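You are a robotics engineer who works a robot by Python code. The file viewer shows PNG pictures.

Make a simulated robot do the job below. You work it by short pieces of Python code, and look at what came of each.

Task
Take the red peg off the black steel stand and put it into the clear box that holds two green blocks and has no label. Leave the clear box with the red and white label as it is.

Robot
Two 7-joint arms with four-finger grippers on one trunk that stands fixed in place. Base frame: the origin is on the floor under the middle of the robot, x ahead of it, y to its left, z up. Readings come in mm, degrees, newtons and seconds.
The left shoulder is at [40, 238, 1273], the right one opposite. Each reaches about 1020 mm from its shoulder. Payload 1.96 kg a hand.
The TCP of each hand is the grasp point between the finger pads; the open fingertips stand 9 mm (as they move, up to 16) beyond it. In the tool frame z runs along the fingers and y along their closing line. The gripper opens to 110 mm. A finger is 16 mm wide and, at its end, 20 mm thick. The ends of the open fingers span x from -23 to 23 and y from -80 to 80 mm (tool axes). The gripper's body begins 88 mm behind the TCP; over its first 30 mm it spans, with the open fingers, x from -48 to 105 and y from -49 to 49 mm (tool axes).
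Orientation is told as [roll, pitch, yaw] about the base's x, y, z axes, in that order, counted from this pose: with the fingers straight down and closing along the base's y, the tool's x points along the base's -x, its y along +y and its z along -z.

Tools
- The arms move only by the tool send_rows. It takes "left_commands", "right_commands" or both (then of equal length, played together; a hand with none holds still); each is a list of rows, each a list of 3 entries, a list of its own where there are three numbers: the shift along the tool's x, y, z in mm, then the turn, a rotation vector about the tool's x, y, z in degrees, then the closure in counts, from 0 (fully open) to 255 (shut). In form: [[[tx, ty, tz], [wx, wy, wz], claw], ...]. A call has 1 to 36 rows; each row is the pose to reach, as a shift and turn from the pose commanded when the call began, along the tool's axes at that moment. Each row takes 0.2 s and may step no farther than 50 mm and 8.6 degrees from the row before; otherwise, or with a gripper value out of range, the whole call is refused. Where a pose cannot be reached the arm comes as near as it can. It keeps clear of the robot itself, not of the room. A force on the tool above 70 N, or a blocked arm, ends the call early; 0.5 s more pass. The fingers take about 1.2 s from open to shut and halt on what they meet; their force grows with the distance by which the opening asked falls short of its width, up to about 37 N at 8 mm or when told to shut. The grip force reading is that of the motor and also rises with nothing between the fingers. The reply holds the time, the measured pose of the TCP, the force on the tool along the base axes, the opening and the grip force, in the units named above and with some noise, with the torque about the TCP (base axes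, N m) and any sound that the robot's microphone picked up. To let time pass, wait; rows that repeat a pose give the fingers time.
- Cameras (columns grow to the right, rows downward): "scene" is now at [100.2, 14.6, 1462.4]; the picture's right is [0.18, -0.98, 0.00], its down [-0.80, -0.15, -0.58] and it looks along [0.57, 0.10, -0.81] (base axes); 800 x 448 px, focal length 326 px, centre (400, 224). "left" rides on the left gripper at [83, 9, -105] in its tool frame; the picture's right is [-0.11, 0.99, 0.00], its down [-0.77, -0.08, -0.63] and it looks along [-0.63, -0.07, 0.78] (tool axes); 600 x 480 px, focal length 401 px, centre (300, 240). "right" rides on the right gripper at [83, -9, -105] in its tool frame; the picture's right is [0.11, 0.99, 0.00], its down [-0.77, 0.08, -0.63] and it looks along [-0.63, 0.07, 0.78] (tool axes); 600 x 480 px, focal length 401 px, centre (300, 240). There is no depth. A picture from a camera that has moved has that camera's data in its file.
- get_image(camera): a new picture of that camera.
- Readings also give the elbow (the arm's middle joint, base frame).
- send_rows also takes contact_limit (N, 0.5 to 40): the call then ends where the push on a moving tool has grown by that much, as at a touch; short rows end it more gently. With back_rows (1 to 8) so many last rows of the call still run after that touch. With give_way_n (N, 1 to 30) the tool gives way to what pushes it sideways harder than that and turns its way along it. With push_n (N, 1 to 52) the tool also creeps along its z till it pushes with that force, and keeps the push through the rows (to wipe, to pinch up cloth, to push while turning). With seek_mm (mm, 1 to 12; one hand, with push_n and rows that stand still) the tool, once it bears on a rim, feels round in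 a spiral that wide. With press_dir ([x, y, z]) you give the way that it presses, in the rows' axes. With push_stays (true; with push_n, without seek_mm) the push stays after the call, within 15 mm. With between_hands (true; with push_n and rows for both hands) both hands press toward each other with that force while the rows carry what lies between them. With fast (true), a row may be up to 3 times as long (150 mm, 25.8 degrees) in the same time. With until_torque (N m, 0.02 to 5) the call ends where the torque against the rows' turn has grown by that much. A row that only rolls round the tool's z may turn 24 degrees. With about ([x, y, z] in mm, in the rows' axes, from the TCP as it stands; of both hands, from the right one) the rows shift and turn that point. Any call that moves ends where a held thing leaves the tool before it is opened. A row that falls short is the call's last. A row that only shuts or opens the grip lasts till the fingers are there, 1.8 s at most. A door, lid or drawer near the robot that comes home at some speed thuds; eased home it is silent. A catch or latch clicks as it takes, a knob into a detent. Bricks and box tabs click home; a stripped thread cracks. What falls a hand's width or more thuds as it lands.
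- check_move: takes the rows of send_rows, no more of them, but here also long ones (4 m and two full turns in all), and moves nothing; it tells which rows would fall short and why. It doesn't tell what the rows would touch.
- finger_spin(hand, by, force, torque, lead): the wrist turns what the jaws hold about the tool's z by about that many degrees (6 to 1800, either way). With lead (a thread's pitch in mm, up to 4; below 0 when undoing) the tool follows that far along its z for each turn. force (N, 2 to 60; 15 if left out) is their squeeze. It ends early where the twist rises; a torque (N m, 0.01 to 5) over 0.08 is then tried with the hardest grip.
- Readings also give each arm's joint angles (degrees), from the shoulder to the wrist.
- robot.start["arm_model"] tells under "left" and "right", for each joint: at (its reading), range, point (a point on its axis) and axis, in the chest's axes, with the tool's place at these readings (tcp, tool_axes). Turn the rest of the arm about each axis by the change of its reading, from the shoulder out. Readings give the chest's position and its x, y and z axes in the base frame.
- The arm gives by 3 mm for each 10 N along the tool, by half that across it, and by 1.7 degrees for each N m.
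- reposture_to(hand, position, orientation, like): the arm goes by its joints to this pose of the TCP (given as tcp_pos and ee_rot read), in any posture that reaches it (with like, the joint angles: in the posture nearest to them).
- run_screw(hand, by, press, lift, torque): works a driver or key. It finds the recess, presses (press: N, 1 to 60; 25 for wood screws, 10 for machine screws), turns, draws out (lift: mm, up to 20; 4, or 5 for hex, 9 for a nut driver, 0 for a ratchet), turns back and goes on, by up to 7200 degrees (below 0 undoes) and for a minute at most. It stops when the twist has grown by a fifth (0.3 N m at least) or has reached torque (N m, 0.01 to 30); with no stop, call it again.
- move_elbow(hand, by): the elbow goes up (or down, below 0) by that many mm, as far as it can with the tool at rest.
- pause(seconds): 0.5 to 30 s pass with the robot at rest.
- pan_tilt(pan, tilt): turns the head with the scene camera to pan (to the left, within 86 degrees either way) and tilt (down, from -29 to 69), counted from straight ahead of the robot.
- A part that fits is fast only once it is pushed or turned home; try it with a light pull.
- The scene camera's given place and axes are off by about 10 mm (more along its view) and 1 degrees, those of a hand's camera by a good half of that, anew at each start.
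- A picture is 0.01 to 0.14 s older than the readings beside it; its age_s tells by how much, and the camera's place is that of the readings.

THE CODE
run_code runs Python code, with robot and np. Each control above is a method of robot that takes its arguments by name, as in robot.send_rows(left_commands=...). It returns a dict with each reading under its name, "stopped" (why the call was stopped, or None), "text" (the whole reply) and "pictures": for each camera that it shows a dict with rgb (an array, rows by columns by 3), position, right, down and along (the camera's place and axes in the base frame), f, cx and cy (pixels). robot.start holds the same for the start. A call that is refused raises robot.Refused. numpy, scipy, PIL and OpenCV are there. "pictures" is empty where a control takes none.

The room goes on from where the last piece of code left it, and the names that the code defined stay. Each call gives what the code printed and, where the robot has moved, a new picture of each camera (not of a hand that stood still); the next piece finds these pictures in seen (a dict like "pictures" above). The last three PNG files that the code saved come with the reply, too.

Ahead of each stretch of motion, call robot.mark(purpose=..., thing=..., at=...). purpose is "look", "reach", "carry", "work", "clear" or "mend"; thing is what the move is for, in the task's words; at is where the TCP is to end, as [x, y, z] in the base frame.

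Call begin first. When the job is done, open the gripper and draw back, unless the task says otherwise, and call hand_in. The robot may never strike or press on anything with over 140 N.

Request:
begin()

```text
The code runs in /workdir/runs/start0.
t: 0.0
left_tcp_pos: [432.7, 301.9, 1255.7]
left_ee_rot: [0.0, 0.0, 6.7]
left_contact_force: [-0.4, -0.4, 0.2]
left_wrist_torque: [0.03, -0.02, -0.03]
left_grip_width: 109.8
left_gripper_force: 0.1
left_joint angles: [114.0, 57.8, -84.5, 121.5, -113.3, 132.1, -154.2]
left_elbow: [280.3, 596.5, 1382.0]
right_tcp_pos: [350.5, -100.6, 1304.7]
right_ee_rot: [0.0, 0.0, 6.5]
right_contact_force: [-0.3, -0.4, -0.3]
right_wrist_torque: [0.01, -0.03, -0.01]
right_grip_width: 109.9
right_gripper_force: 0.2
right_joint angles: [114.8, 30.1, -71.7, 125.6, -98.0, 125.2, -127.9]
right_elbow: [396.5, -434.0, 1446.6]
chest position: [0.7, -1.4, 1273.8]
chest axes: [[1.0, 0.0, 0.0], [0.0, 1.0, 0.0], [0.0, 0.0, 1.0]]
head pan, tilt: [10.3, 54.4]
at 0 s; pictures: scene, right, left
```

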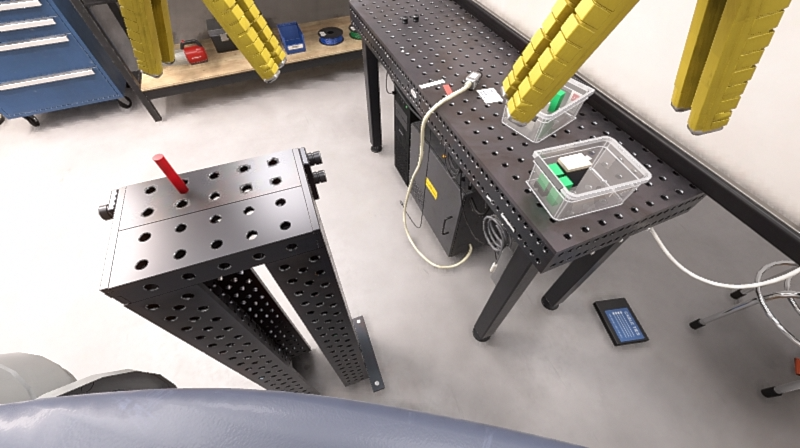

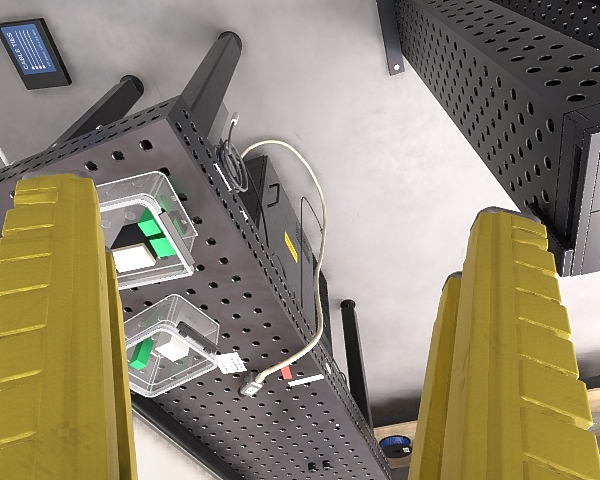

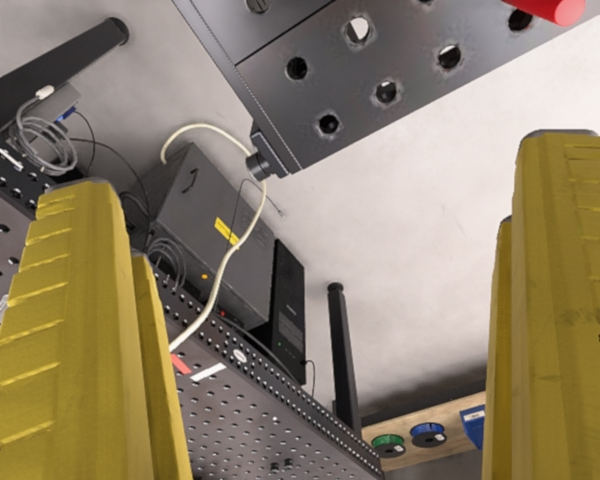

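```python
from PIL import Image
import cv2
P=robot.start['pictures']
for k,p in P.items():
    print(k,{a:(np.round(b,3).tolist() if a!='rgb' else b.shape) for a,b in p.items()})
def crop(p,box,s,name):
    im=Image.fromarray(p['rgb']).crop(box); im=im.resize((im.width*s,im.height*s),Image.BICUBIC); im.save(name)
crop(P['scene'],(460,50,680,240),5,'a.png')
crop(P['right'],(80,150,280,410),4,'b.png')
crop(P['scene'],(80,120,340,310),4,'c.png')
print(robot.start['arm_model'])
print(robot.start.keys())
```

```text
scene {'position': [100.2, 14.6, 1462.4], 'right': [0.179, -0.984, 0.0], 'down': [-0.8, -0.145, -0.582], 'along': [0.573, 0.104, -0.813], 'f': 326.0, 'cx': 400.0, 'cy': 224.0, 'age_s': 0.116, 'rgb': (448, 800, 3)}
right {'position': [270.0, -119.8, 1410.3], 'right': [-0.218, 0.976, -0.0], 'down': [0.758, 0.17, 0.63], 'along': [0.615, 0.137, -0.777], 'f': 401.3, 'cx': 300.0, 'cy': 240.0, 'age_s': 0.112, 'rgb': (480, 600, 3)}
left {'position': [348.5, 301.3, 1360.0], 'right': [-0.008, 1.0, -0.001], 'down': [0.777, 0.007, 0.629], 'along': [0.629, 0.004, -0.777], 'f': 401.3, 'cx': 300.0, 'cy': 240.0, 'age_s': 0.124, 'rgb': (480, 600, 3)}
{'left': {'at': [113.96, 57.82, -84.47, 121.49, -113.28, 132.06, -154.18], 'range': [[-66.0, 170.0], [-23.0, 147.0], [-147.0, 147.0], [2.0, 144.0], [-164.0, 164.0], [-164.0, 164.0], [-172.0, 172.0]], 'point': [[40.0, 161.1, 0.0], [40.0, 238.3, 0.0], [104.6, 350.7, 28.7], [279.6, 595.3, 109.9], [346.5, 511.7, 151.4], [432.6, 302.9, 210.6], [432.6, 302.8, 155.6]], 'axis': [[0.0, -1.0, 0.0], [-0.406, 0.0, 0.9139], [-0.4868, -0.8463, -0.2163], [0.4787, -0.0513, -0.8765], [-0.3688, 0.8942, -0.2537], [0.2855, 0.8185, 0.4985], [0.0004, 0.002, 1.0]], 'slides': [False, False, False, False, False, False, False], 'tcp': [432.5, 302.4, -17.2], 'tool_axes':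 [[-0.9934, -0.1145, 0.0006], [-0.1145, 0.9934, -0.0019], [-0.0004, -0.002, -1.0]]}, 'right': {'at': [114.82, 30.13, -71.72, 125.64, -98.01, 125.22, -127.94], 'range': [[-66.0, 170.0], [-23.0, 147.0], [-147.0, 147.0], [2.0, 144.0], [-164.0, 164.0], [-164.0, 164.0], [-172.0, 172.0]], 'point': [[40.0, -161.1, 0.0], [40.0, -238.3, 0.0], [144.2, -304.9, 48.2], [397.3, -433.2, 176.7], [400.9, -325.4, 215.9], [351.1, -101.2, 258.5], [351.1, -101.2, 203.5]], 'axis': [[0.0, -1.0, 0.0], [0.4198, 0.0, -0.9076], [0.785, -0.5019, 0.3631], [-0.5415, -0.2713, 0.7957], [-0.2128, 0.9599, 0.1825], [-0.7386, 0.4523, -0.4999], [-0.0002, 0.0001, -1.0]], 'slides': [False, False, False, False, False, False, False], 'tcp': [351.1, -101.2, 30.6], 'tool_axes': [[-0.9937, -0.1123, 0.0002], [-0.1124, 0.9937, 0.0002], [-0.0002, 0.0001, -1.0]]}}
dict_keys(['stopped', 'text', 't', 'left_tcp_pos', 'left_ee_rot', 'left_contact_force', 'left_wrist_torque', 'left_grip_width', 'left_gripper_force', 'left_joint angles', 'left_elbow', 'right_tcp_pos', 'right_ee_rot', 'right_contact_force', 'right_wrist_torque', 'right_grip_width', 'right_gripper_force', 'right_joint angles', 'right_elbow', 'chest position', 'chest axes', 'head pan, tilt', 'pictures', 'arm_model'])
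at 0 s; pictures: a.png, b.png, c.png
```

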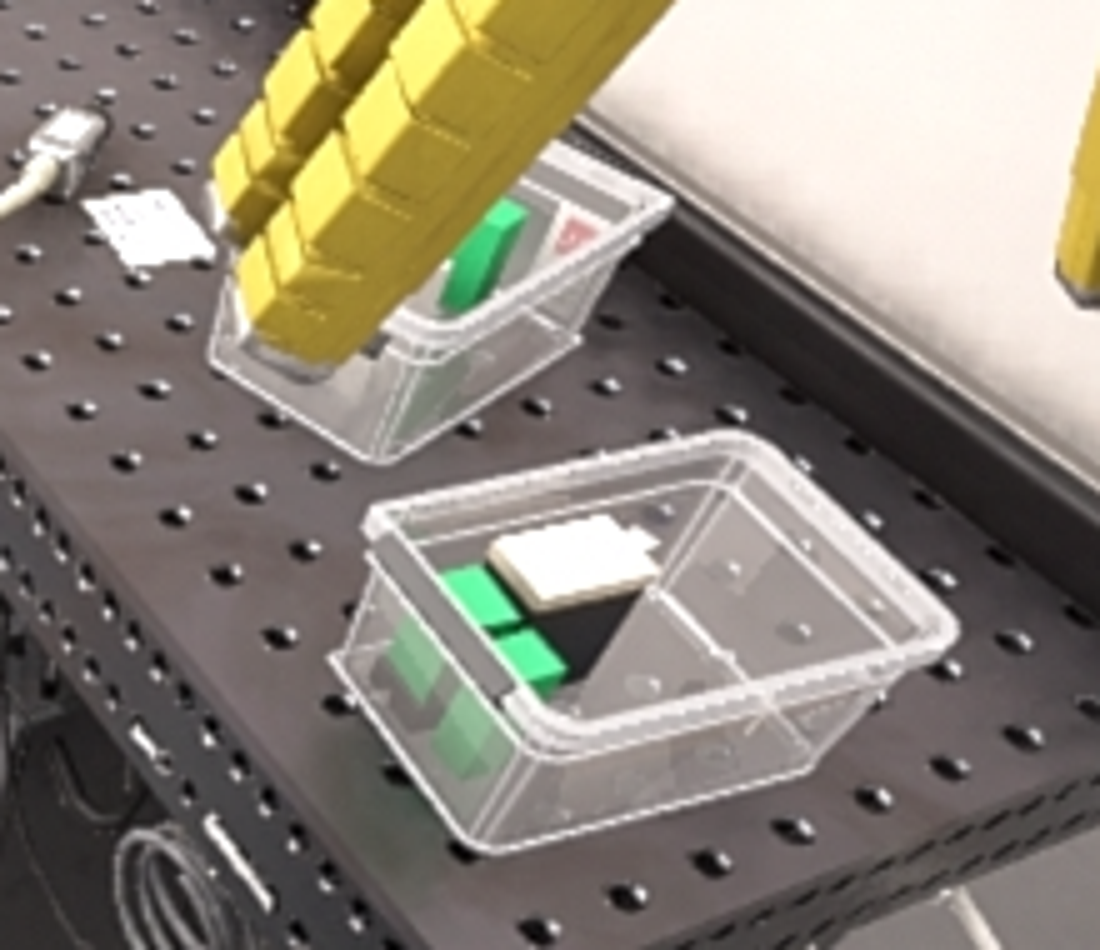

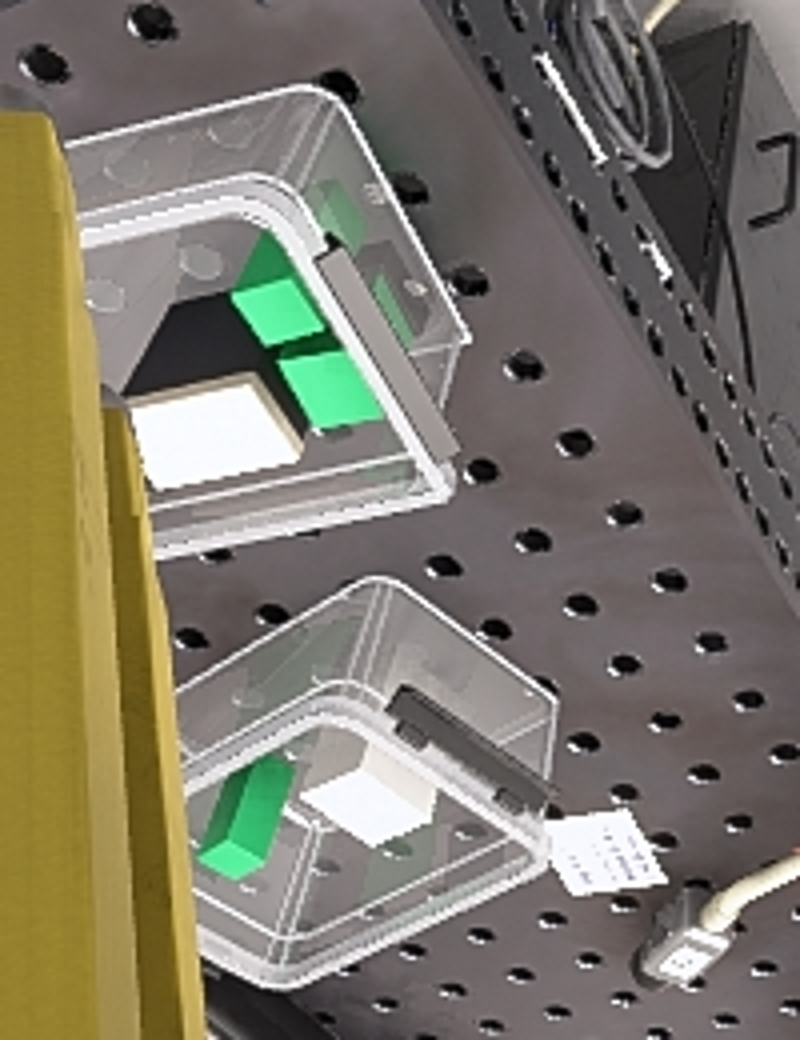

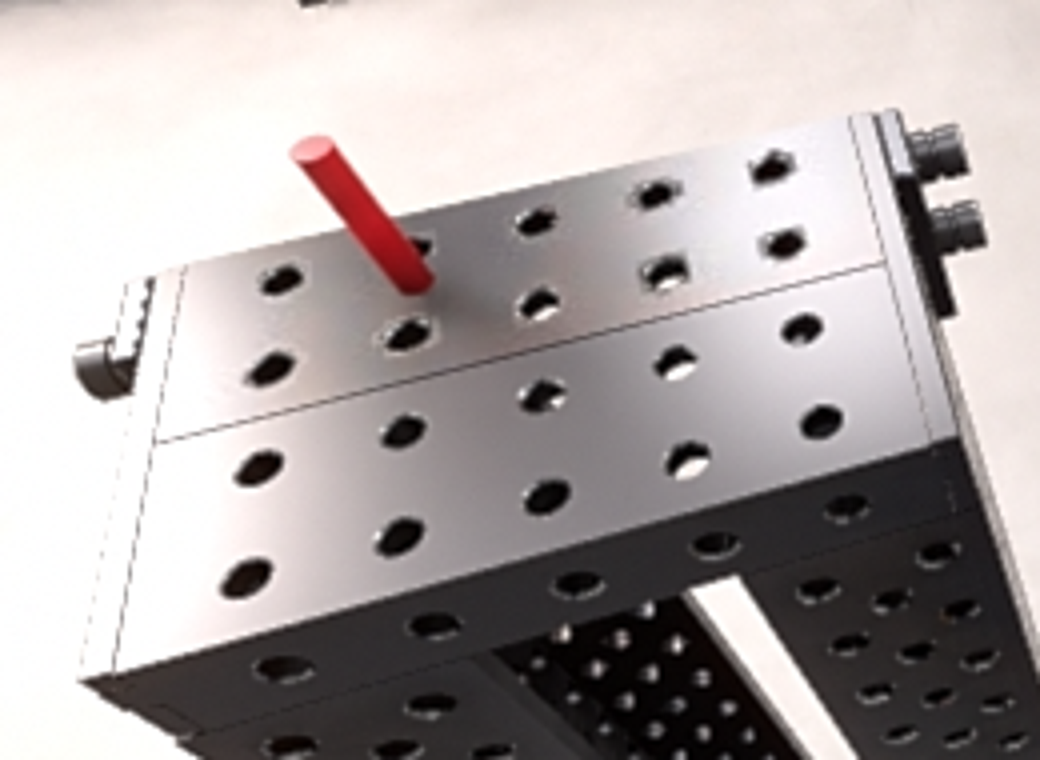

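```python
def ray(p,u,v):
    d=np.array(p['along'])+np.array(p['right'])*(u-p['cx'])/p['f']+np.array(p['down'])*(v-p['cy'])/p['f']
    return np.array(p['position'],float),d/np.linalg.norm(d)
def tri(*rs):
    A=np.zeros((3,3));b=np.zeros(3)
    for o,d in rs:
        M=np.eye(3)-np.outer(d,d);A+=M;b+=M@o
    x=np.linalg.solve(A,b)
    return x.round(1),[round(float(np.linalg.norm(np.cross(x-o,d))),1) for o,d in rs]
def onz(p,u,v,z):
    o,d=ray(p,u,v);return (o+d*(z-o[2])/d[2]).round(1)
def proj(p,x):
    r=np.array(x,float)-np.array(p['position']);z=r@np.array(p['along'])
    return np.array([p['cx']+p['f']*(r@np.array(p['right']))/z,p['cy']+p['f']*(r@np.array(p['down']))/z])
S,L,R=P['scene'],P['left'],P['right']
print('peg top',tri(ray(S,158.3,157.6),ray(L,570,10)))
sc=lambda x,y:(80+x/4,120+y/4)
for s,l in [((772,166),(329,124)),((654,194),(387,92)),((535,222),(450,56)),((412,248),(520,18)),((784,243),(297,68)),((665,272),(358,30))]:
    print('hole',tri(ray(S,*sc(*s)),ray(L,*l)))
sa=lambda x,y:(460+x/5,50+y/5)
rb=lambda x,y:(80+x/4,150+y/4)
for n,s,r in [('rim far left',(368,520),(450,490)),('rim near left',(545,735),(262,205)),('bottom near left',(485,850),(315,88)),('bottom far left',(332,660),(468,340)),('white c',(535,600),(250,382)),('white c2',(492,545),(298,452)),('green1',(525,655),(280,312)),('green2',(475,595),(330,388)),('label paper',(150,228),(607,852))]:
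    print(n,tri(ray(S,*sa(*s)),ray(R,*rb(*r))))
print('table corner',tri(ray(S,546,265),ray(R,167,113)))
crop(L,(400,0,600,120),5,'a.png')
crop(S,(515,125,665,230),8,'b.png')
crop(R,(0,80,240,300),5,'c.png')
```

```text
peg top (array([ 387.4,  433.2, 1129.6]), [4.7, 4.7])
hole (array([ 485.4,  322.8, 1045.3]), [5.0, 5.0])
hole (array([ 457.5,  365.8, 1048.2]), [4.7, 4.7])
hole (array([ 429.7,  406.1, 1052.4]), [4.7, 4.7])
hole (array([ 403.6,  445.3, 1057.2]), [4.2, 4.2])
hole (array([ 440.3,  296.8, 1047.8]), [4.2, 4.2])
hole (array([ 414. ,  338.9, 1050.2]), [4.6, 4.6])
rim far left (array([ 769.2, -199.5,  907.8]), [7.5, 7.5])
rim near left (array([ 664.7, -285. ,  876.3]), [4.3, 4.3])
bottom near left (array([ 656.4, -286.3,  797.1]), [5.0, 5.0])
bottom far left (array([ 770.4, -212.4,  806.8]), [7.4, 7.4])
white c (array([ 762.4, -293.1,  871.9]), [5.2, 5.2])
white c2 (array([ 784.9, -269. ,  885.9]), [6.0, 6.0])
green1 (array([ 707.5, -276.1,  886.5]), [5.8, 5.8])
green2 (array([ 739.4, -254.1,  891.8]), [5.7, 5.7])
label paper (array([1098.4, -100.3,  851.6]), [9.8, 9.8])
table corner (array([ 624.9, -316.5,  626.5]), [5.4, 5.4])
at 0 s; pictures: a.png, b.png, c.png
```

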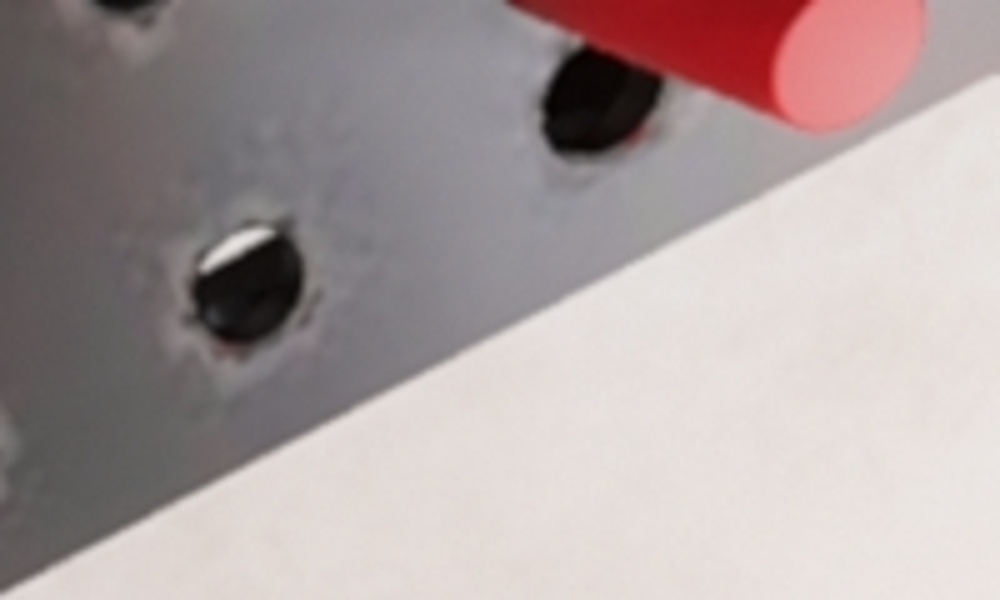

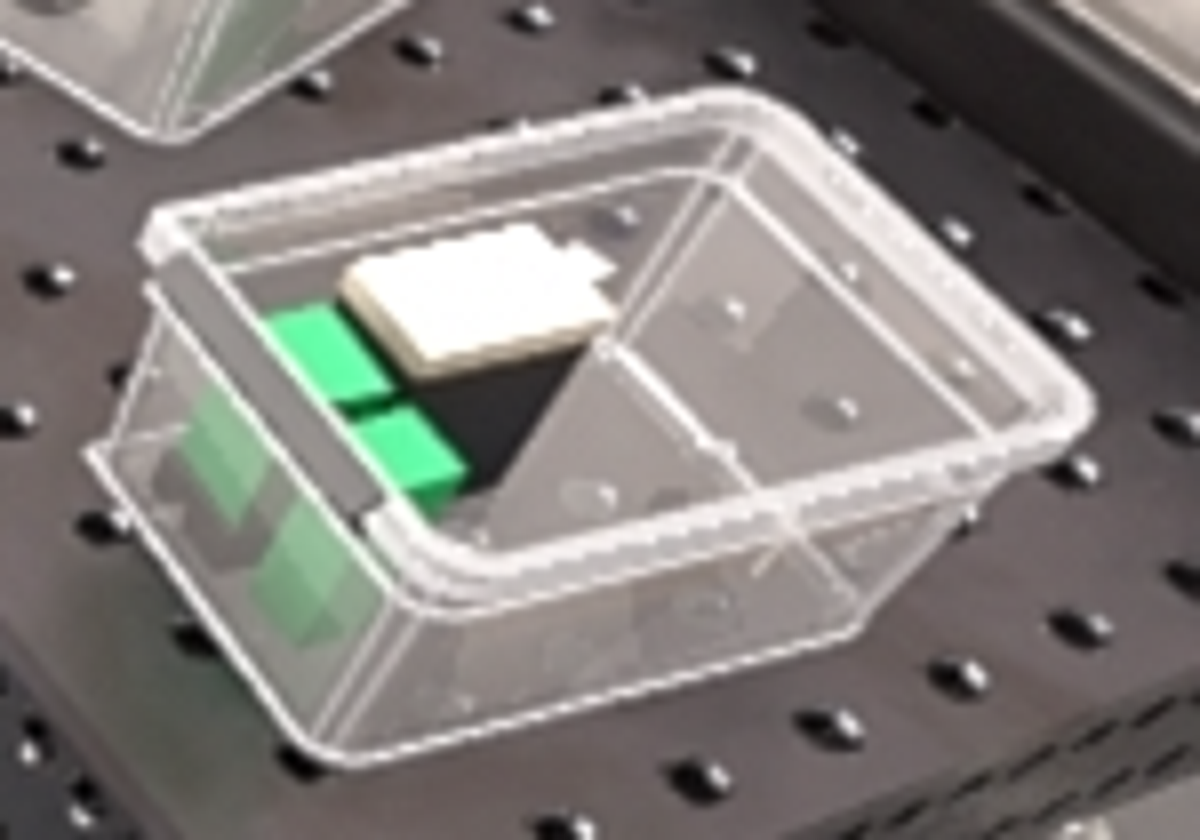

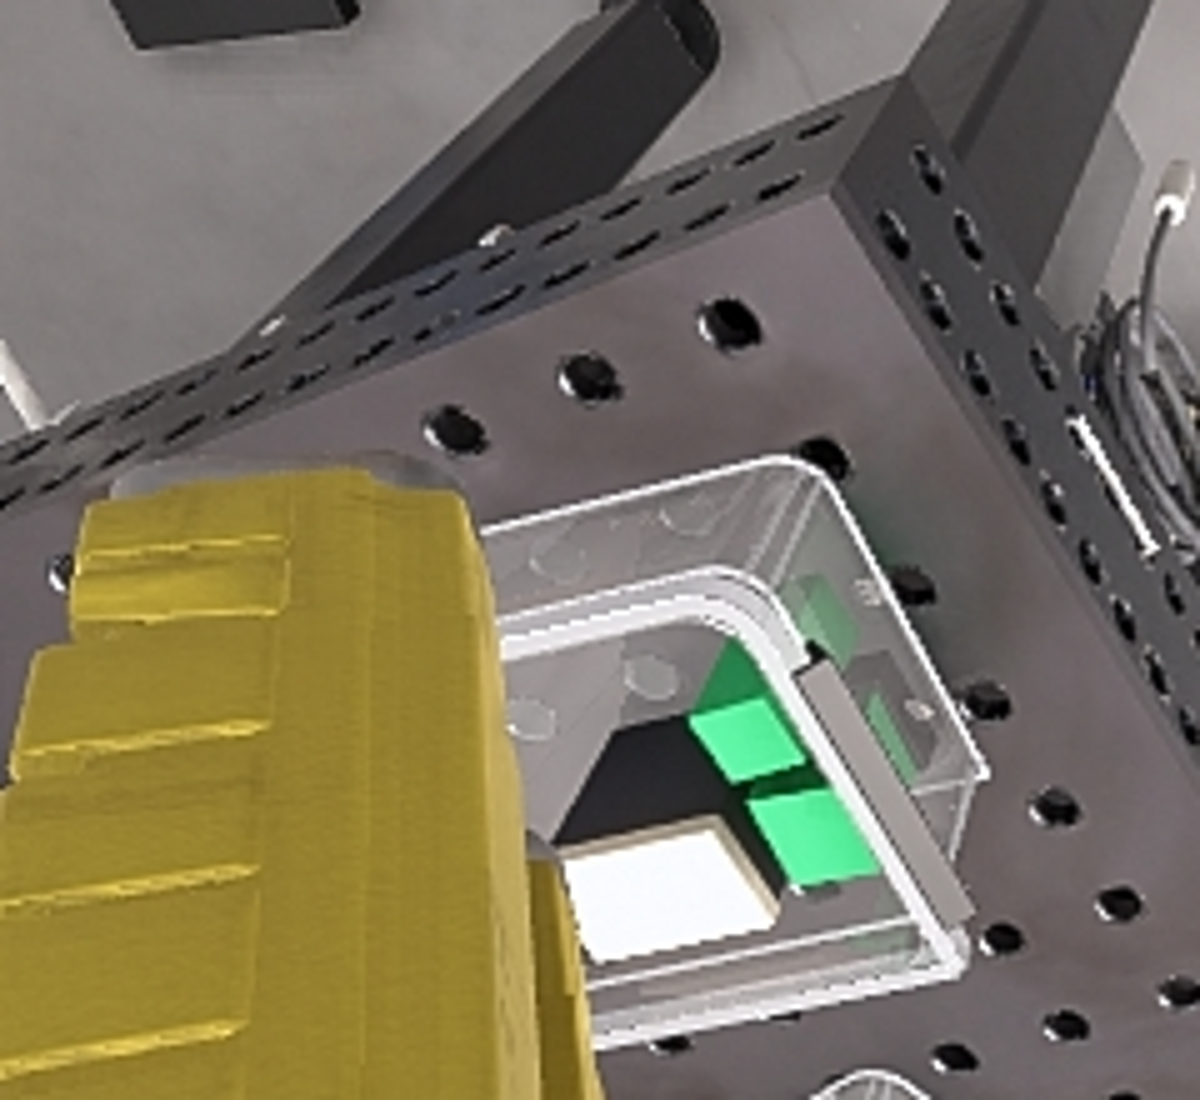

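```python
from scipy.spatial.transform import Rotation as Ro, Slerp
R0=np.diag([-1.,1,-1])
def rot(rpy): return Ro.from_euler('xyz',rpy,degrees=True).as_matrix()@R0
def rpy(M): return Ro.from_matrix(M@R0).as_euler('xyz',degrees=True)
def row(p0,M0,p,M,c):
    return [(M0.T@(np.array(p,float)-np.array(p0,float))).tolist(),Ro.from_matrix(M0.T@M).as_rotvec(degrees=True).tolist(),int(c)]
st=robot.start
pr,Mr=np.array(st['right_tcp_pos']),rot(st['right_ee_rot'])
pl,Ml=np.array(st['left_tcp_pos']),rot(st['left_ee_rot'])
for yaw in [6,30,60,90]:
    r=robot.check_move(right_commands=[row(pr,Mr,[387,433,1200],rot([0,0,yaw]),0),row(pr,Mr,[387,433,1112],rot([0,0,yaw]),0)],left_commands=[row(pl,Ml,[350,700,1280],Ml,0)]*2)
    print('R',yaw,r['text'])
for ro in [[0,0,-45],[0,-30,-45],[0,-45,-45]]:
    r=robot.check_move(left_commands=[row(pl,Ml,[690,-390,1000],rot(ro),0),row(pl,Ml,[690,-390,870],rot(ro),0)],right_commands=[row(pr,Mr,[300,-500,1300],Mr,0)]*2)
    print('L',ro,r['text'])
for yaw in [-40,0,45]:
    r=robot.check_move(right_commands=[row(pr,Mr,[700,-400,1000],rot([0,0,yaw]),0),row(pr,Mr,[700,-400,860],rot([0,0,yaw]),0)])
    print('Rbox',yaw,r['text'])
crop(S,(470,130,720,290),5,'a.png')
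crop(R,(60,90,300,380),4,'b.png')
```

```text
R 6 left hand would fall short: row 1, 2 (row 1: joint 3, 7 at its end (1 is at the shoulder); short by 261.0 mm and 0.0 degrees; another posture of the arm reaches the last pose)
right hand would fall short: row 1, 2 (row 1: the arm would meet the robot's body; short by 131.0 mm and 0.0 degrees; no clear posture reaches the last pose from here)
R 30 left hand would fall short: row 1, 2 (row 1: joint 3, 7 at its end (1 is at the shoulder); short by 261.0 mm and 0.0 degrees; another posture of the arm reaches the last pose)
right hand would fall short: row 1, 2 (row 1: the arm would meet the robot's body; short by 131.0 mm and 5.0 degrees; no clear posture reaches the last pose from here)
R 60 left hand would fall short: row 1, 2 (row 1: joint 3, 7 at its end (1 is at the shoulder); short by 261.0 mm and 0.0 degrees; another posture of the arm reaches the last pose)
right hand would fall short: row 1, 2 (row 1: the arm would meet the robot's body; short by 131.0 mm and 13.0 degrees; no clear posture reaches the last pose from here)
R 90 left hand would fall short: row 1, 2 (row 1: joint 3, 7 at its end (1 is at the shoulder); short by 261.0 mm and 0.0 degrees; another posture of the arm reaches the last pose)
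right hand would fall short: row 1, 2 (row 1: joint 7 at its end (1 is at the shoulder); short by 190.0 mm and 30.0 degrees; no clear posture reaches the last pose from here)
L [0, 0, -45] left hand would fall short: row 1, 2 (row 1: joint 7 at its end (1 is at the shoulder); short by 215.0 mm and 14.0 degrees; no clear posture reaches the last pose from here)
right hand would fall short: row 1, 2 (row 1: joint 7 at its end (1 is at the shoulder); short by 130.0 mm and 0.0 degrees; another posture of the arm reaches the last pose)
L [0, -30, -45] left hand would fall short: row 1, 2 (row 1: joint 2, 7 at its end (1 is at the shoulder); short by 49.0 mm and 3.0 degrees; no clear posture reaches the last pose from here)
right hand would fall short: row 1, 2 (row 1: joint 7 at its end (1 is at the shoulder); short by 130.0 mm and 0.0 degrees; another posture of the arm reaches the last pose)
L [0, -45, -45] left hand would fall short: row 2 (row 2: joint 2 at its end (1 is at the shoulder); short by 119.0 mm and 0.0 degrees; no clear posture reaches the last pose from here)
right hand would fall short: row 1, 2 (row 1: joint 7 at its end (1 is at the shoulder); short by 130.0 mm and 0.0 degrees; another posture of the arm reaches the last pose)
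Rbox -40 every row is in reach
Rbox 0 right hand would fall short: row 1, 2 (row 1: joint 7 at its end (1 is at the shoulder); short by 50.0 mm and 1.0 degrees; another posture of the arm reaches the last pose)
Rbox 45 right hand would fall short: row 1, 2 (row 1: joint 7 at its end (1 is at the shoulder); short by 265.0 mm and 20.0 degrees; another posture of the arm reaches the last pose)
at 0 s; pictures: scene, a.png, b.png
```

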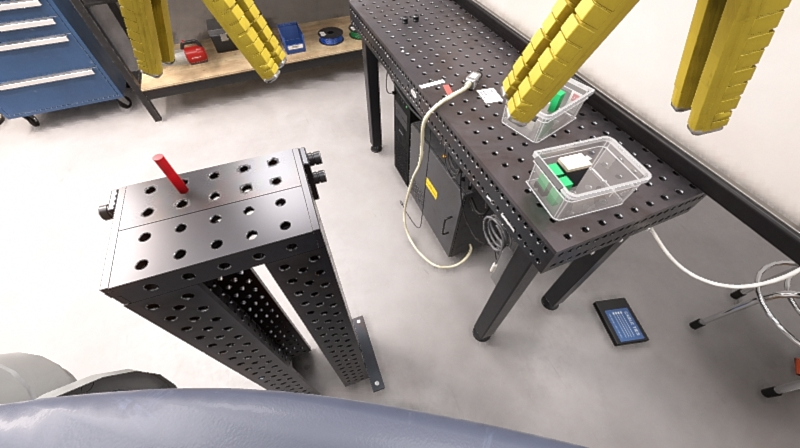

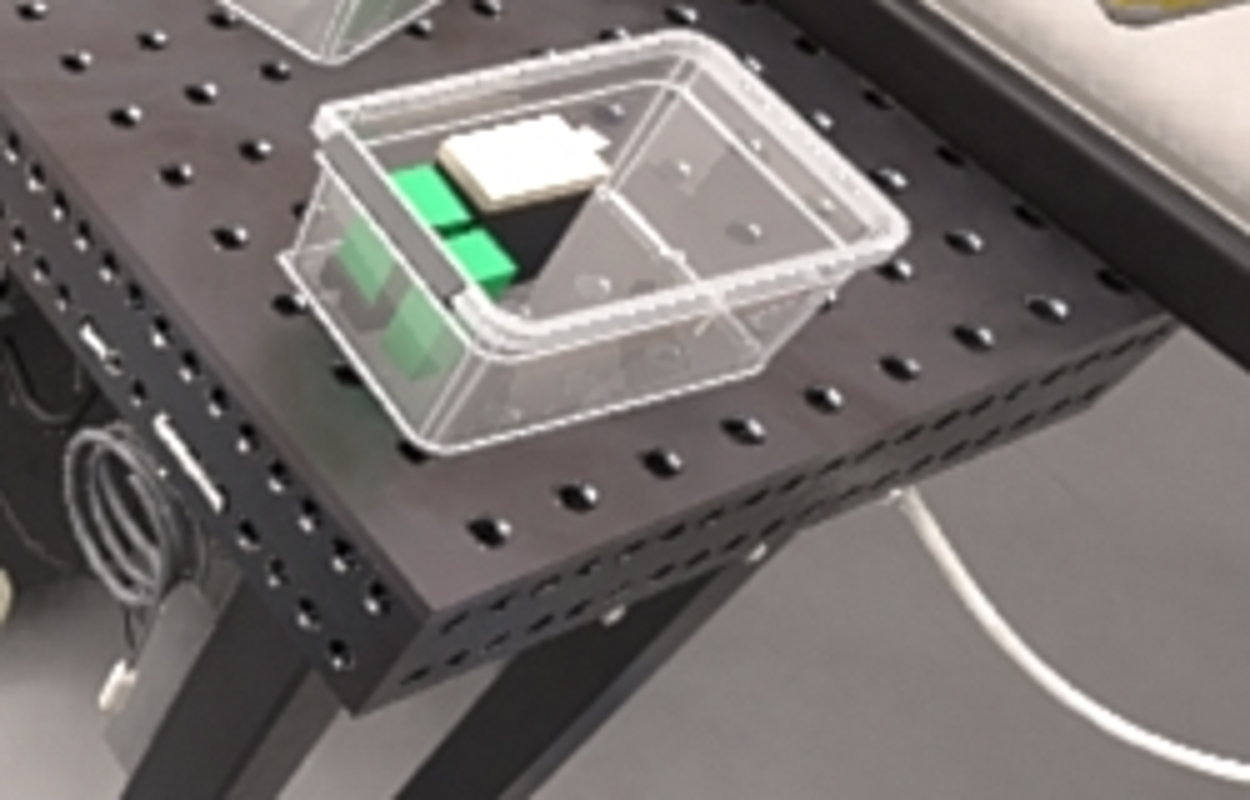

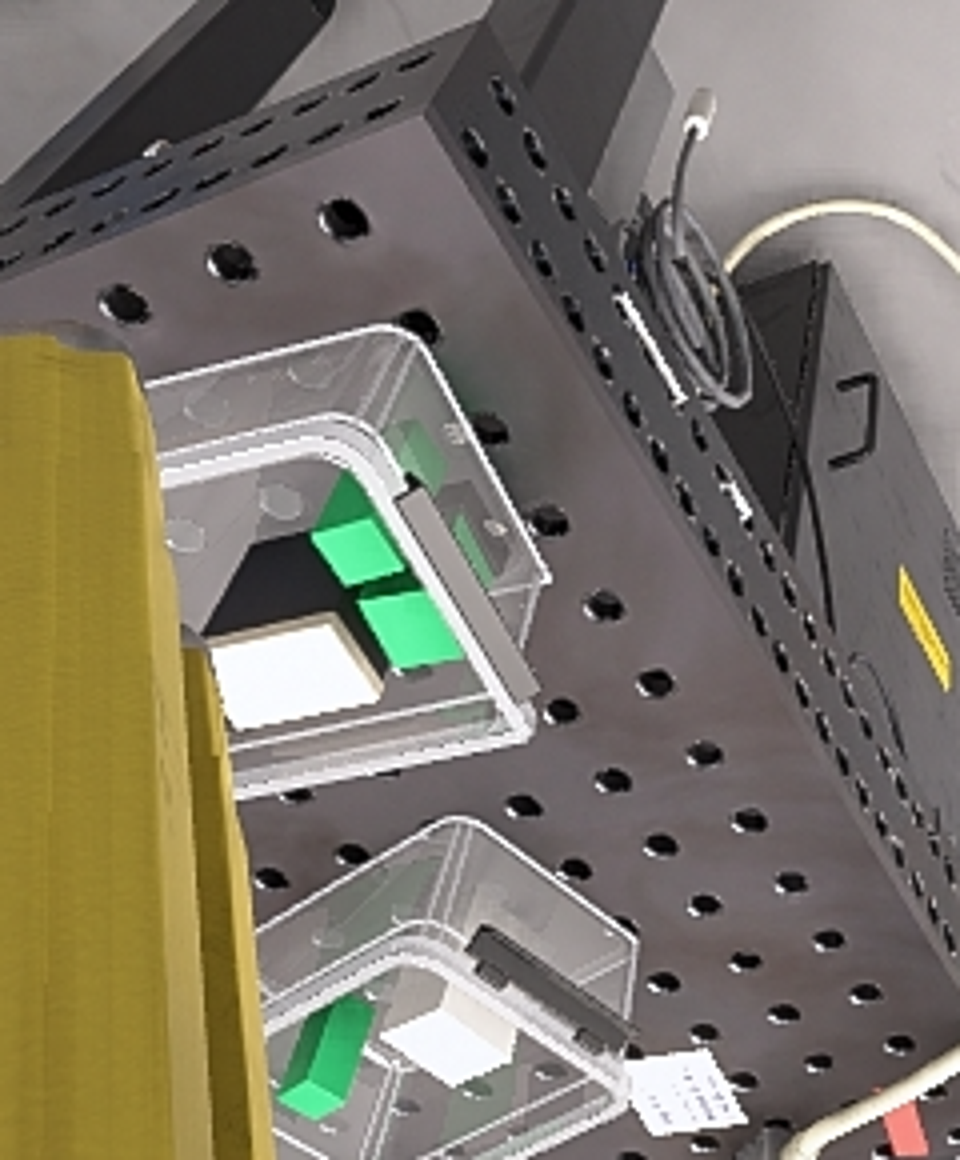

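```python
from scipy.optimize import least_squares
s2=lambda x,y:(470+x/5,130+y/5); r2=lambda x,y:(60+x/4,90+y/4)
TS={(0,0):(490,532),(0,1):(579,497),(0,2):(663,463),(0,3):(745,430),(0,4):(825,398),(0,5):(901,367),(0,6):(974,337),(0,7):(1046,308),(4,0):(231,237),(5,0):(177,175),(6,0):(126,116),(7,0):(77,61),(5,1):(256,150),(6,1):(201,93),(7,1):(152,39)}
TR={(0,0):(344,218),(0,1):(232,262),(0,2):(124,303),(3,0):(546,520),(4,0):(603,605),(5,0):(655,683),(6,0):(704,753),(7,0):(749,820),(8,0):(790,882),(5,1):(561,711),(6,1):(613,780),(7,1):(660,845),(6,2):(523,806)}
SS={}
for a,rw in enumerate([[(772,166),(654,194),(535,222),None,(281,279)],[(784,243),(665,272),(538,303),(406,334),(270,368)],[(801,328),(675,362),(541,396),(403,431),(259,468)],[(821,422),(688,459),(547,496),(399,537),(247,579)]]):
    for b,q in enumerate(rw):
        if q: SS[(a,b)]=sc(*q)
SL={(0,0):(329,124),(0,1):(387,92),(0,2):(449.5,56.6),(0,3):(520,19.5),(1,0):(297,68),(1,1):(358,30)}
TS={k:s2(*v) for k,v in TS.items()};TR={k:r2(*v) for k,v in TR.items()}
for k in TS:
    if k in TR: print(k,tri(ray(S,*TS[k]),ray(R,*TR[k])))
def corr(p,e):
    M=np.array([p['right'],p['down'],p['along']],float).T
    M2=M@Ro.from_rotvec(e[3:6],degrees=True).as_matrix()
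    q=dict(p);q['position']=np.array(p['position'])+M@e[:3];q['right'],q['down'],q['along']=M2.T
    return q
def grid(g,k,sgn):
    c,s=np.cos(g[3]),np.sin(g[3])
    return np.array(g[:3])+g[4]*(k[0]*np.array([c,s,0])+sgn*k[1]*np.array([-s,c,0]))
def res(x,fix):
    s,l,r=corr(S,x[:6]),corr(L,x[6:12]),corr(R,x[12:18]);gt,gs=x[18:23],x[23:28]
    o=[]
    for k,v in TS.items(): o+=list((proj(s,grid(gt,k,-1))-v)/.5)
    for k,v in TR.items(): o+=list((proj(r,grid(gt,k,-1))-v)/.5)
    for k,v in SS.items(): o+=list((proj(s,grid(gs,k,-1))-v)/.5)
    for k,v in SL.items(): o+=list((proj(l,grid(gs,k,-1))-v)/1)
    o+=list(x[:6]/[6,6,9,.6,.6,.6])+list(x[6:12]/[3.5,3.5,5,.35,.35,.35])+list(x[12:18]/[3.5,3.5,5,.35,.35,.35])
    o+=[(gt[4]-50)/fix,(gs[4]-50)/fix]
    return np.array(o)
x0=np.r_[np.zeros(18),[610,-310,800,.6,50],[485,322,1048,np.radians(210),50]]
for fix in [10,.01]:
    so=least_squares(res,x0,args=(fix,));X=so.x
    print(so.cost,X[:18].round(2),X[18:].round(2),np.abs(so.fun).max())
print(so.fun.round(1))
```

```text
(0, 0) (array([ 607.3, -306.3,  799.7]), [5.0, 5.0])
(0, 1) (array([ 640.6, -354.4,  795.1]), [5.3, 5.3])
(0, 2) (array([ 676.3, -404.2,  787.2]), [5.0, 5.0])
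(4, 0) (array([ 777.5, -184.5,  811.1]), [6.4, 6.4])
(5, 0) (array([ 817.6, -154.8,  815.3]), [6.8, 6.8])
(6, 0) (array([ 854. , -124.9,  821.8]), [6.6, 6.6])
(7, 0) (array([895.6, -95.7, 823.5]), [6.9, 6.9])
(5, 1) (array([ 845.6, -198.9,  816.2]), [7.1, 7.1])
(6, 1) (array([ 887.6, -168.8,  817.4]), [7.1, 7.1])
(7, 1) (array([ 925.5, -139.5,  822.5]), [7.4, 7.4])
9.938151672689806 [-6.56  4.11  1.56  0.53  0.07 -0.5  -1.38  3.84 -1.34 -0.14 -0.02  0.05
 -0.39 -2.23  1.36  0.23  0.2  -0.04] [ 5.94690e+02 -2.95060e+02  8.20130e+02  5.90000e-01  5.24400e+01
  4.83370e+02  3.23910e+02  1.04976e+03  3.68000e+00  5.02100e+01] 1.0971274851733577
11.356118279820398 [-4.45  2.4   4.66  0.55  0.05 -0.55 -3.2   4.68  0.59 -0.2  -0.11 -0.02
  2.4  -3.28 -1.04  0.26  0.43  0.01] [ 5.75840e+02 -2.81810e+02  8.48190e+02  5.90000e-01  5.00000e+01
  4.85160e+02  3.21450e+02  1.04991e+03  3.68000e+00  5.00000e+01] 1.3371180925875685
[ 0.6  0.1 -0.3  0.1 -0.2  0.1 -0.4  0.1 -0.7  0.  -0.4  0.   0.3 -0.
  0.4 -0.2  0.5  0.   0.2 -0.1 -0.   0.   0.2 -0.1 -0.3 -0.1  0.5 -0.2
  0.  -0.1 -0.5 -0.1 -0.  -0.3  0.4  0.4  0.2 -0.1  0.1 -0.4  0.2 -0.5
 -0.1  0.4 -0.2  0.2  0.2  0.2  0.1 -0.2 -0.3  0.2 -0.   0.1  0.3  0.1
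 -0.7  0.4  0.3 -0.3 -0.3 -0.4 -0.4  0.3  0.8  0.2 -0.4  0.5 -0.   0.3
  0.4  0.7  0.1  0.3  0.7  0.  -0.2 -0.6  0.4 -0.5  0.2 -0.3  0.  -0.2
 -0.1  0.  -0.8 -0.2 -0.4  0.4  0.3 -0.1 -0.2 -0.3 -0.3 -0.4 -1.   0.2
  0.   0.8  0.5 -0.9  0.3  0.   0.3  0.5 -0.7  0.4  0.5  0.9  0.1 -0.9
 -0.9  1.3  0.1 -0.6 -0.3 -0.1  0.7 -0.9 -0.2  0.7  1.2  0.   0.   0. ]
at 0 s; pictures: none, as the robot has not moved
```

```python
Sc,Lc,Rc=corr(S,X[:6]),corr(L,X[6:12]),corr(R,X[12:18])
print('peg top',tri(ray(Sc,158.3,157.6),ray(Lc,570,10)))
print('peg base',onz(Sc,*sc(413,282),1050))
for n,s,r in [('rim far left',(368,520),(450,490)),('rim near left',(545,735),(262,205)),('bottom near left',(485,850),(315,88)),('bottom far left',(332,660),(468,340)),('white c',(535,600),(250,382)),('white c2',(492,545),(298,452)),('green1',(525,655),(280,312)),('green2',(475,595),(330,388)),('label paper',(150,228),(607,852))]:
    print(n,tri(ray(Sc,*sa(*s)),ray(Rc,*rb(*r))))
s8=lambda x,y:(515+x/8,125+y/8)
print('rim outer',[onz(Sc,*s8(*q),932) for q in [(140,225),(745,80),(1110,410),(450,590)]])
print('rim inner',[onz(Sc,*s8(*q),932) for q in [(190,245),(735,120),(1045,420),(480,555)]])
print('bottom',[onz(Sc,*s8(*q),850) for q in [(85,450),(600,340),(870,620),(335,775)]])
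print('white',[onz(Sc,*s8(*q),920) for q in [(345,268),(530,225),(612,310),(425,362),(615,268)]])
print('green',[onz(Sc,*s8(*q),925) for q in [(330,303),(392,388),(412,405),(466,468)]])
# peg width
im=S['rgb'].astype(int);m=(im[...,0]-im[...,1]>50);m[:140]=0;m[:,220:]=0
ys,xs=np.nonzero(m);print(len(ys),xs.min(),xs.max(),ys.min(),ys.max())
print([onz(Lc,*q,1130) for q in [(555,15),(565,26.5),(585,8),(577,22),(561,0)]])
```

```text
peg top (array([ 391.8,  438.4, 1122.5]), [1.2, 1.2])
peg base [ 392.   438.5 1050. ]
rim far left (array([ 745.1, -186.9,  929.2]), [1.1, 1.1])
rim near left (array([ 632.2, -263.1,  914.7]), [1.2, 1.2])
bottom near left (array([ 622.4, -263.2,  844. ]), [0.5, 0.5])
bottom far left (array([ 737.2, -196.8,  842.6]), [0.9, 0.9])
white c (array([ 723.5, -270.3,  910.2]), [1.0, 1.0])
white c2 (array([ 749.9, -249.7,  918.1]), [0.5, 0.5])
green1 (array([ 674.9, -255.8,  921. ]), [0.1, 0.1])
green2 (array([ 707.7, -236.2,  922.9]), [0.5, 0.5])
label paper (array([1082.9,  -90.9,  861.5]), [1.4, 1.4])
rim outer [array([ 742.9, -183.7,  932. ]), array([ 848.4, -373.8,  932. ]), array([ 716.9, -448.5,  932. ]), array([ 612. , -257.6,  932. ])]
rim inner [array([ 736.8, -197.8,  932. ]), array([ 827.6, -367.2,  932. ]), array([ 709.2, -429.4,  932. ]), array([ 626.4, -267. ,  932. ])]
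bottom [array([ 730.8, -192.7,  850. ]), array([ 815. , -362.9,  850. ]), array([ 704. , -425.5,  850. ]), array([ 612. , -259.4,  850. ])]
white [array([ 749.9, -248. ,  920. ]), array([ 780.6, -305.4,  920. ]), array([ 746.5, -324.3,  920. ]), array([ 713.2, -267.2,  920. ]), array([ 765.6, -328. ,  920. ])]
green [array([ 727.5, -239.7,  925. ]), array([ 694.7, -254. ,  925. ]), array([ 688.8, -258.9,  925. ]), array([ 666.3, -271. ,  925. ])]
487 153 187 154 192
[array([ 392.2,  428.3, 1130. ]), array([ 397.5,  435.7, 1130. ]), array([ 389. ,  442.2, 1130. ]), array([ 395.3,  441. , 1130. ]), array([ 385.6,  428.6, 1130. ])]
at 0 s; pictures: none, as the robot has not moved
```

```python
def side(az,a):
    h=np.array([np.cos(np.radians(az)),np.sin(np.radians(az)),0]);ez=np.array([0,0,1.]);a=np.radians(a)
    z=h*np.cos(a)-ez*np.sin(a);x=ez*np.cos(a)+h*np.sin(a)
    return np.array([x,np.cross(z,x),z]).T
peg=np.array([392,438.5,1092])
for tgt,yaw in [([400,480,1380],30),([400,480,1380],7),([432,400,1400],20),([450,550,1380],45),([400,480,1380],-20),([432,302,1400],7)]:
    r=robot.check_move(left_commands=[row(pl,Ml,tgt,rot([0,0,yaw]),0)])
    print(tgt,yaw,r['text'])
print({k:v for k,v in r.items() if k!='pictures'})
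AM=st['arm_model'];CH=np.array(st['chest position'])
def fk(h,q):
    m=AM[h];Rm=np.eye(3);t=np.zeros(3);pts=[]
    for i in range(7):
        p=np.array(m['point'][i]);ax=np.array(m['axis'][i]);ax=ax/np.linalg.norm(ax)
        pts.append(Rm@p+t+CH)
        Ri=Ro.from_rotvec(ax*np.radians(q[i]-m['at'][i])).as_matrix()
        t=t+Rm@(p-Ri@p);Rm=Rm@Ri
    return Rm@np.array(m['tcp'])+t+CH,Rm@np.array(m['tool_axes']).T,np.array(pts)
print(fk('right',st['right_joint angles']))
```

```text
[400, 480, 1380] 30 every row is in reach
[400, 480, 1380] 7 left hand would fall short: row 1 (row 1: joint 1, 3, 7 at its end (1 is at the shoulder); short by 90.0 mm and 0.0 degrees; another posture of the arm reaches the last pose)
[432, 400, 1400] 20 every row is in reach
[450, 550, 1380] 45 every row is in reach
[400, 480, 1380] -20 left hand would fall short: row 1 (row 1: joint 7 at its end (1 is at the shoulder); short by 141.0 mm and 17.0 degrees; another posture of the arm reaches the last pose)
[432, 302, 1400] 7 every row is in reach
{'stopped': None, 'text': 'every row is in reach', 'every row is in reach': ''}
(array([ 351.87727679, -102.28322445, 1304.48762706]), array([[-9.93749789e-01, -1.11957195e-01, -5.73209330e-04],
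       [-1.11857626e-01,  9.93749608e-01,  7.52932377e-04],
       [ 4.97895633e-04,  8.90551540e-04, -9.99999577e-01]]), array([[  40.7       , -162.5       , 1273.8       ],
       [  40.7       , -239.7       , 1273.8       ],
       [ 144.94845946, -306.23987754, 1321.9782461 ],
       [ 398.14799774, -434.39446924, 1450.42724158],
       [ 401.7572484 , -326.61125767, 1489.67252936],
       [ 351.96233752, -102.43201513, 1532.38756261],
       [ 351.94181239, -102.39610107, 1477.38757817]]))
at 0 s; pictures: scene
```

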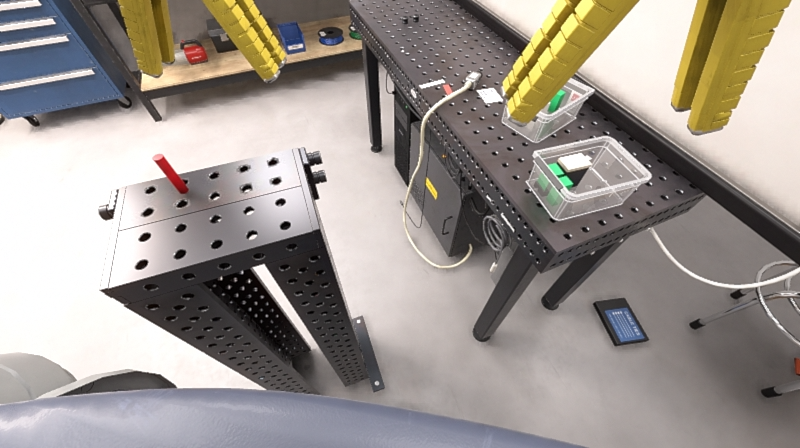

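```python
def ik(h,q0,p,M):
    rg=np.array(AM[h]['range']);q0=np.clip(q0,rg[:,0]+.01,rg[:,1]-.01)
    def f(q):
        a,B,_=fk(h,q)
        return np.r_[a-p,3*Ro.from_matrix(M.T@B).as_rotvec(degrees=True),.05*(q-q0)]
    s=least_squares(f,q0,bounds=(rg[:,0],rg[:,1]));return s.x,np.linalg.norm(s.fun[:6])
def lin(p0,M0,p1,M1,n):
    sl=Slerp([0,1],Ro.from_matrix([M0,M1]))
    return [(np.array(p0)+(np.array(p1)-np.array(p0))*t,sl(t).as_matrix()) for t in np.arange(1,n+1)/n]
Lp,LM=np.array([420,450,1370.]),rot([0,0,28])
for az in [60,75,90]:
  for a in [20,30]:
    G=side(az,a);pre=peg-G[:,2]*110+[0,0,10]
    way=[(pre,G),(peg,G),(peg+[0,-10,60],G),([715,-350,1050],rot([0,0,-152])),([715,-350,870],rot([0,0,-152]))]
    r=robot.check_move(right_commands=[row(pr,Mr,p,M,0) for p,M in way],left_commands=[row(pl,Ml,Lp,LM,0)]*len(way))
    print(az,a,r['text'])
    q=np.array(st['right_joint angles']);p0,M0=pr,Mr
    for p1,M1 in way:
        for p,M in lin(p0,M0,p1,M1,10): q,e=ik('right',q,p,M)
        p0,M0=p1,M1;pts=fk('right',q)[2]
        print('   ',q.round(0),round(e,1),pts[3].round(0),pts[5].round(0))
```

```text
60 20 every row is in reach
    [ 124.  -23. -109.  117. -164.   65.  102.] 38.2 [ 373.  -38. 1488.] [ 237.  191. 1269.]
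    [ 100.  -23. -106.   97. -164.   57.   77.] 36.2 [ 431.  -37. 1333.] [ 312.  265. 1217.]
    [ 111.  -23. -106.  101. -164.   58.   87.] 24.3 [ 412.  -37. 1408.] [ 297.  254. 1264.]
    [ 112.   32. -135.   70.  -82.   80.  -26.] 0.1 [ 408. -457. 1395.] [ 715. -350. 1278.]
    [  94.   30. -133.   63.  -83.   65.  -22.] 0.0 [ 436. -441. 1279.] [ 715. -350. 1098.]
60 30 right hand would fall short: row 1, 2, 3 (row 1: joint 5 at its end (1 is at the shoulder); short by 20.0 mm and 6.0 degrees; another posture of the arm reaches the last pose)
    [ 120.  -20. -106.  117. -164.   65.   95.] 5.0 [ 397.  -58. 1466.] [ 247.  189. 1278.]
    [  97.  -23. -103.   97. -164.   62.   71.] 9.6 [ 434.  -37. 1313.] [ 304.  268. 1216.]
    [ 106.  -22. -102.  101. -162.   64.   77.] 0.0 [ 425.  -42. 1376.] [ 293.  258. 1266.]
    [ 109.   35. -128.   70.  -89.   84.  -26.] 0.0 [ 406. -469. 1376.] [ 715. -350. 1278.]
    [  91.   32. -126.   63.  -90.   70.  -22.] 0.0 [ 430. -452. 1264.] [ 715. -350. 1098.]
75 20 right hand would fall short: row 4 (row 4: joint 3 at its end (1 is at the shoulder); short by 448.0 mm and 53.0 degrees; another posture of the arm reaches the last pose)
    [  70.   -4.  -80.  117. -164.   64.   29.] 17.0 [ 455. -175. 1128.] [ 333.  131. 1229.]
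    [  66.  -14.  -84.   97. -164.   53.   27.] 13.6 [ 426.  -98. 1106.] [ 356.  231. 1178.]
    [  78.  -14.  -86.  101. -164.   55.   39.] 7.8 [ 454. -102. 1188.] [ 346.  222. 1237.]
    [  98.   39. -106.   70. -110.   99.  -28.] 0.0 [ 403. -492. 1318.] [ 715. -350. 1278.]
    [  82.   36. -104.   63. -112.   83.  -24.] 0.0 [ 413. -472. 1212.] [ 715. -350. 1098.]
75 30 every row is in reach
    [  74.   -9.  -78.  116. -164.   79.   25.] 0.3 [ 458. -139. 1160.] [ 317.  156. 1271.]
    [  70.  -17.  -84.   97. -164.   65.   25.] 0.0 [ 429.  -78. 1134.] [ 341.  248. 1206.]
    [  76.  -17.  -80.   99. -160.   70.   25.] 0.0 [ 443.  -79. 1176.] [ 341.  238. 1266.]
    [  93.   40.  -94.   70. -121.  107.  -31.] 0.0 [ 403. -496. 1287.] [ 715. -350. 1278.]
    [  76.   36.  -92.   63. -123.   91.  -27.] 0.0 [ 405. -476. 1183.] [ 715. -350. 1098.]
90 20 every row is in reach
    [  49.   -8.  -60.  111. -149.   72.  -17.] 0.0 [ 382. -150. 1005.] [ 392.  121. 1218.]
    [  46.  -18.  -64.   93. -151.   63.  -21.] 0.0 [ 348.  -73. 1000.] [ 392.  224. 1170.]
    [  52.  -19.  -61.   97. -151.   69.  -18.] 0.0 [ 371.  -68. 1033.] [ 392.  214. 1230.]
    [  82.   39.  -74.   70. -141.  122.  -40.] 0.0 [ 404. -492. 1234.] [ 715. -350. 1278.]
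    [  66.   35.  -70.   63. -143.  105.  -35.] 0.0 [ 393. -469. 1130.] [ 715. -350. 1098.]
90 30 every row is in reach
    [  60.  -10.  -62.  108. -148.   81.  -12.] 0.0 [ 423. -136. 1074.] [ 392.  146. 1271.]
    [  55.  -19.  -67.   92. -150.   71.  -16.] 0.0 [ 383.  -67. 1051.] [ 392.  241. 1206.]
    [  61.  -19.  -64.   94. -149.   76.  -14.] 0.0 [ 403.  -64. 1087.] [ 392.  231. 1266.]
    [  84.   39.  -77.   70. -138.  119.  -38.] 0.0 [ 403. -493. 1242.] [ 715. -350. 1278.]
    [  68.   35.  -73.   63. -140.  103.  -34.] 0.0 [ 394. -471. 1138.] [ 715. -350. 1098.]
at 0 s; pictures: scene
```

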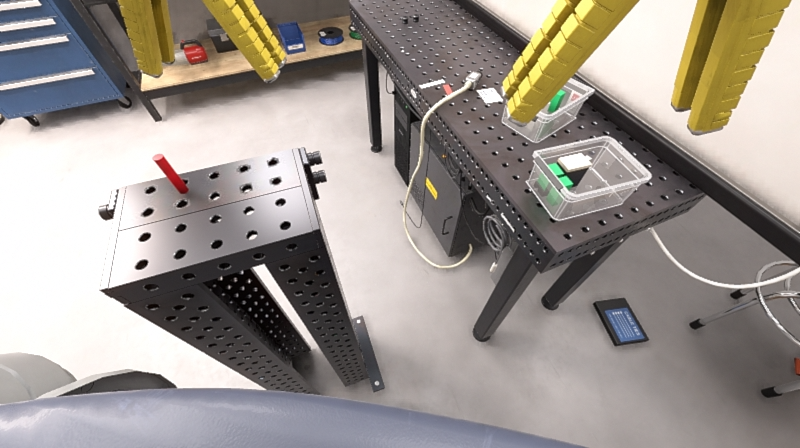

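```python
def ease(t): t=np.clip(t,0,1);return t*t*(3-2*t)
def seg(p0,M0,p1,M1,c0,c1,n,frac=1.):
    sl=Slerp([0,1],Ro.from_matrix([M0,M1]));o=[]
    for t in np.arange(1,n+1)/n:
        s=ease(t/frac);o.append((np.array(p0)+(np.array(p1)-np.array(p0))*s,sl(s).as_matrix(),round(c0+(c1-c0)*s)))
    return o
def rows(p0,M0,path): return [row(p0,M0,p,M,c) for p,M,c in path]
print('stand corners',[onz(Sc,*q,1050) for q in [(320,229),(304,148),(101,290),(118,189)]])
G=side(90,26);pre=peg-G[:,2]*85
n=24
rr=rows(pr,Mr,seg(pr,Mr,pre,G,0,90,n));ll=rows(pl,Ml,seg(pl,Ml,Lp,LM,0,0,n,.55))
c=robot.check_move(right_commands=rr+[row(pr,Mr,peg+G[:,2]*8,G,90)],left_commands=ll+[ll[-1]]);print(c['text'])
if c['text'].startswith('every row'):
    robot.mark(purpose='reach',thing='red peg',at=peg.tolist())
    r=robot.send_rows(right_commands=rr,left_commands=ll);print(r['text'])
    cp,cM=pre,G
```

```text
stand corners [array([ 360.3,  190. , 1050. ]), array([ 530.7,  279.5, 1050. ]), array([ 209.1,  444.6, 1050. ]), array([ 374.3,  546.5, 1050. ])]
every row is in reach
t: 5.3
left_tcp_pos: [420.4, 450.6, 1369.4]
left_ee_rot: [0.2, 0.1, 27.8]
left_contact_force: [0.5, -0.7, 0.1]
left_wrist_torque: [-0.01, 0.01, -0.01]
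left_grip_width: 109.8
left_gripper_force: 0.2
left_joint angles: [150.9, 64.3, -117.8, 103.6, -117.5, 145.9, -171.8]
left_elbow: [161.1, 624.6, 1458.1]
right_tcp_pos: [393.3, 361.5, 1128.5]
right_ee_rot: [0.2, 63.8, -90.1]
right_contact_force: [-0.5, 0.1, 0.2]
right_wrist_torque: [0.01, -0.04, 0.02]
right_grip_width: 72.8
right_gripper_force: 2.1
right_joint angles: [55.5, -10.1, -64.0, 106.2, -149.4, 73.8, -13.2]
right_elbow: [403.8, -130.7, 1038.3]
left joints allow a turn about the tool's z of: [0.0, -350.0]
right joints allow a turn about the tool's z of: [50.0, -250.0]
chest position: [0.7, -1.4, 1273.8]
chest axes: [[1.0, 0.0, 0.0], [0.0, 1.0, 0.0], [0.0, 0.0, 1.0]]
head pan, tilt: [10.3, 54.4]
at 5 s; pictures: scene, right, left
```

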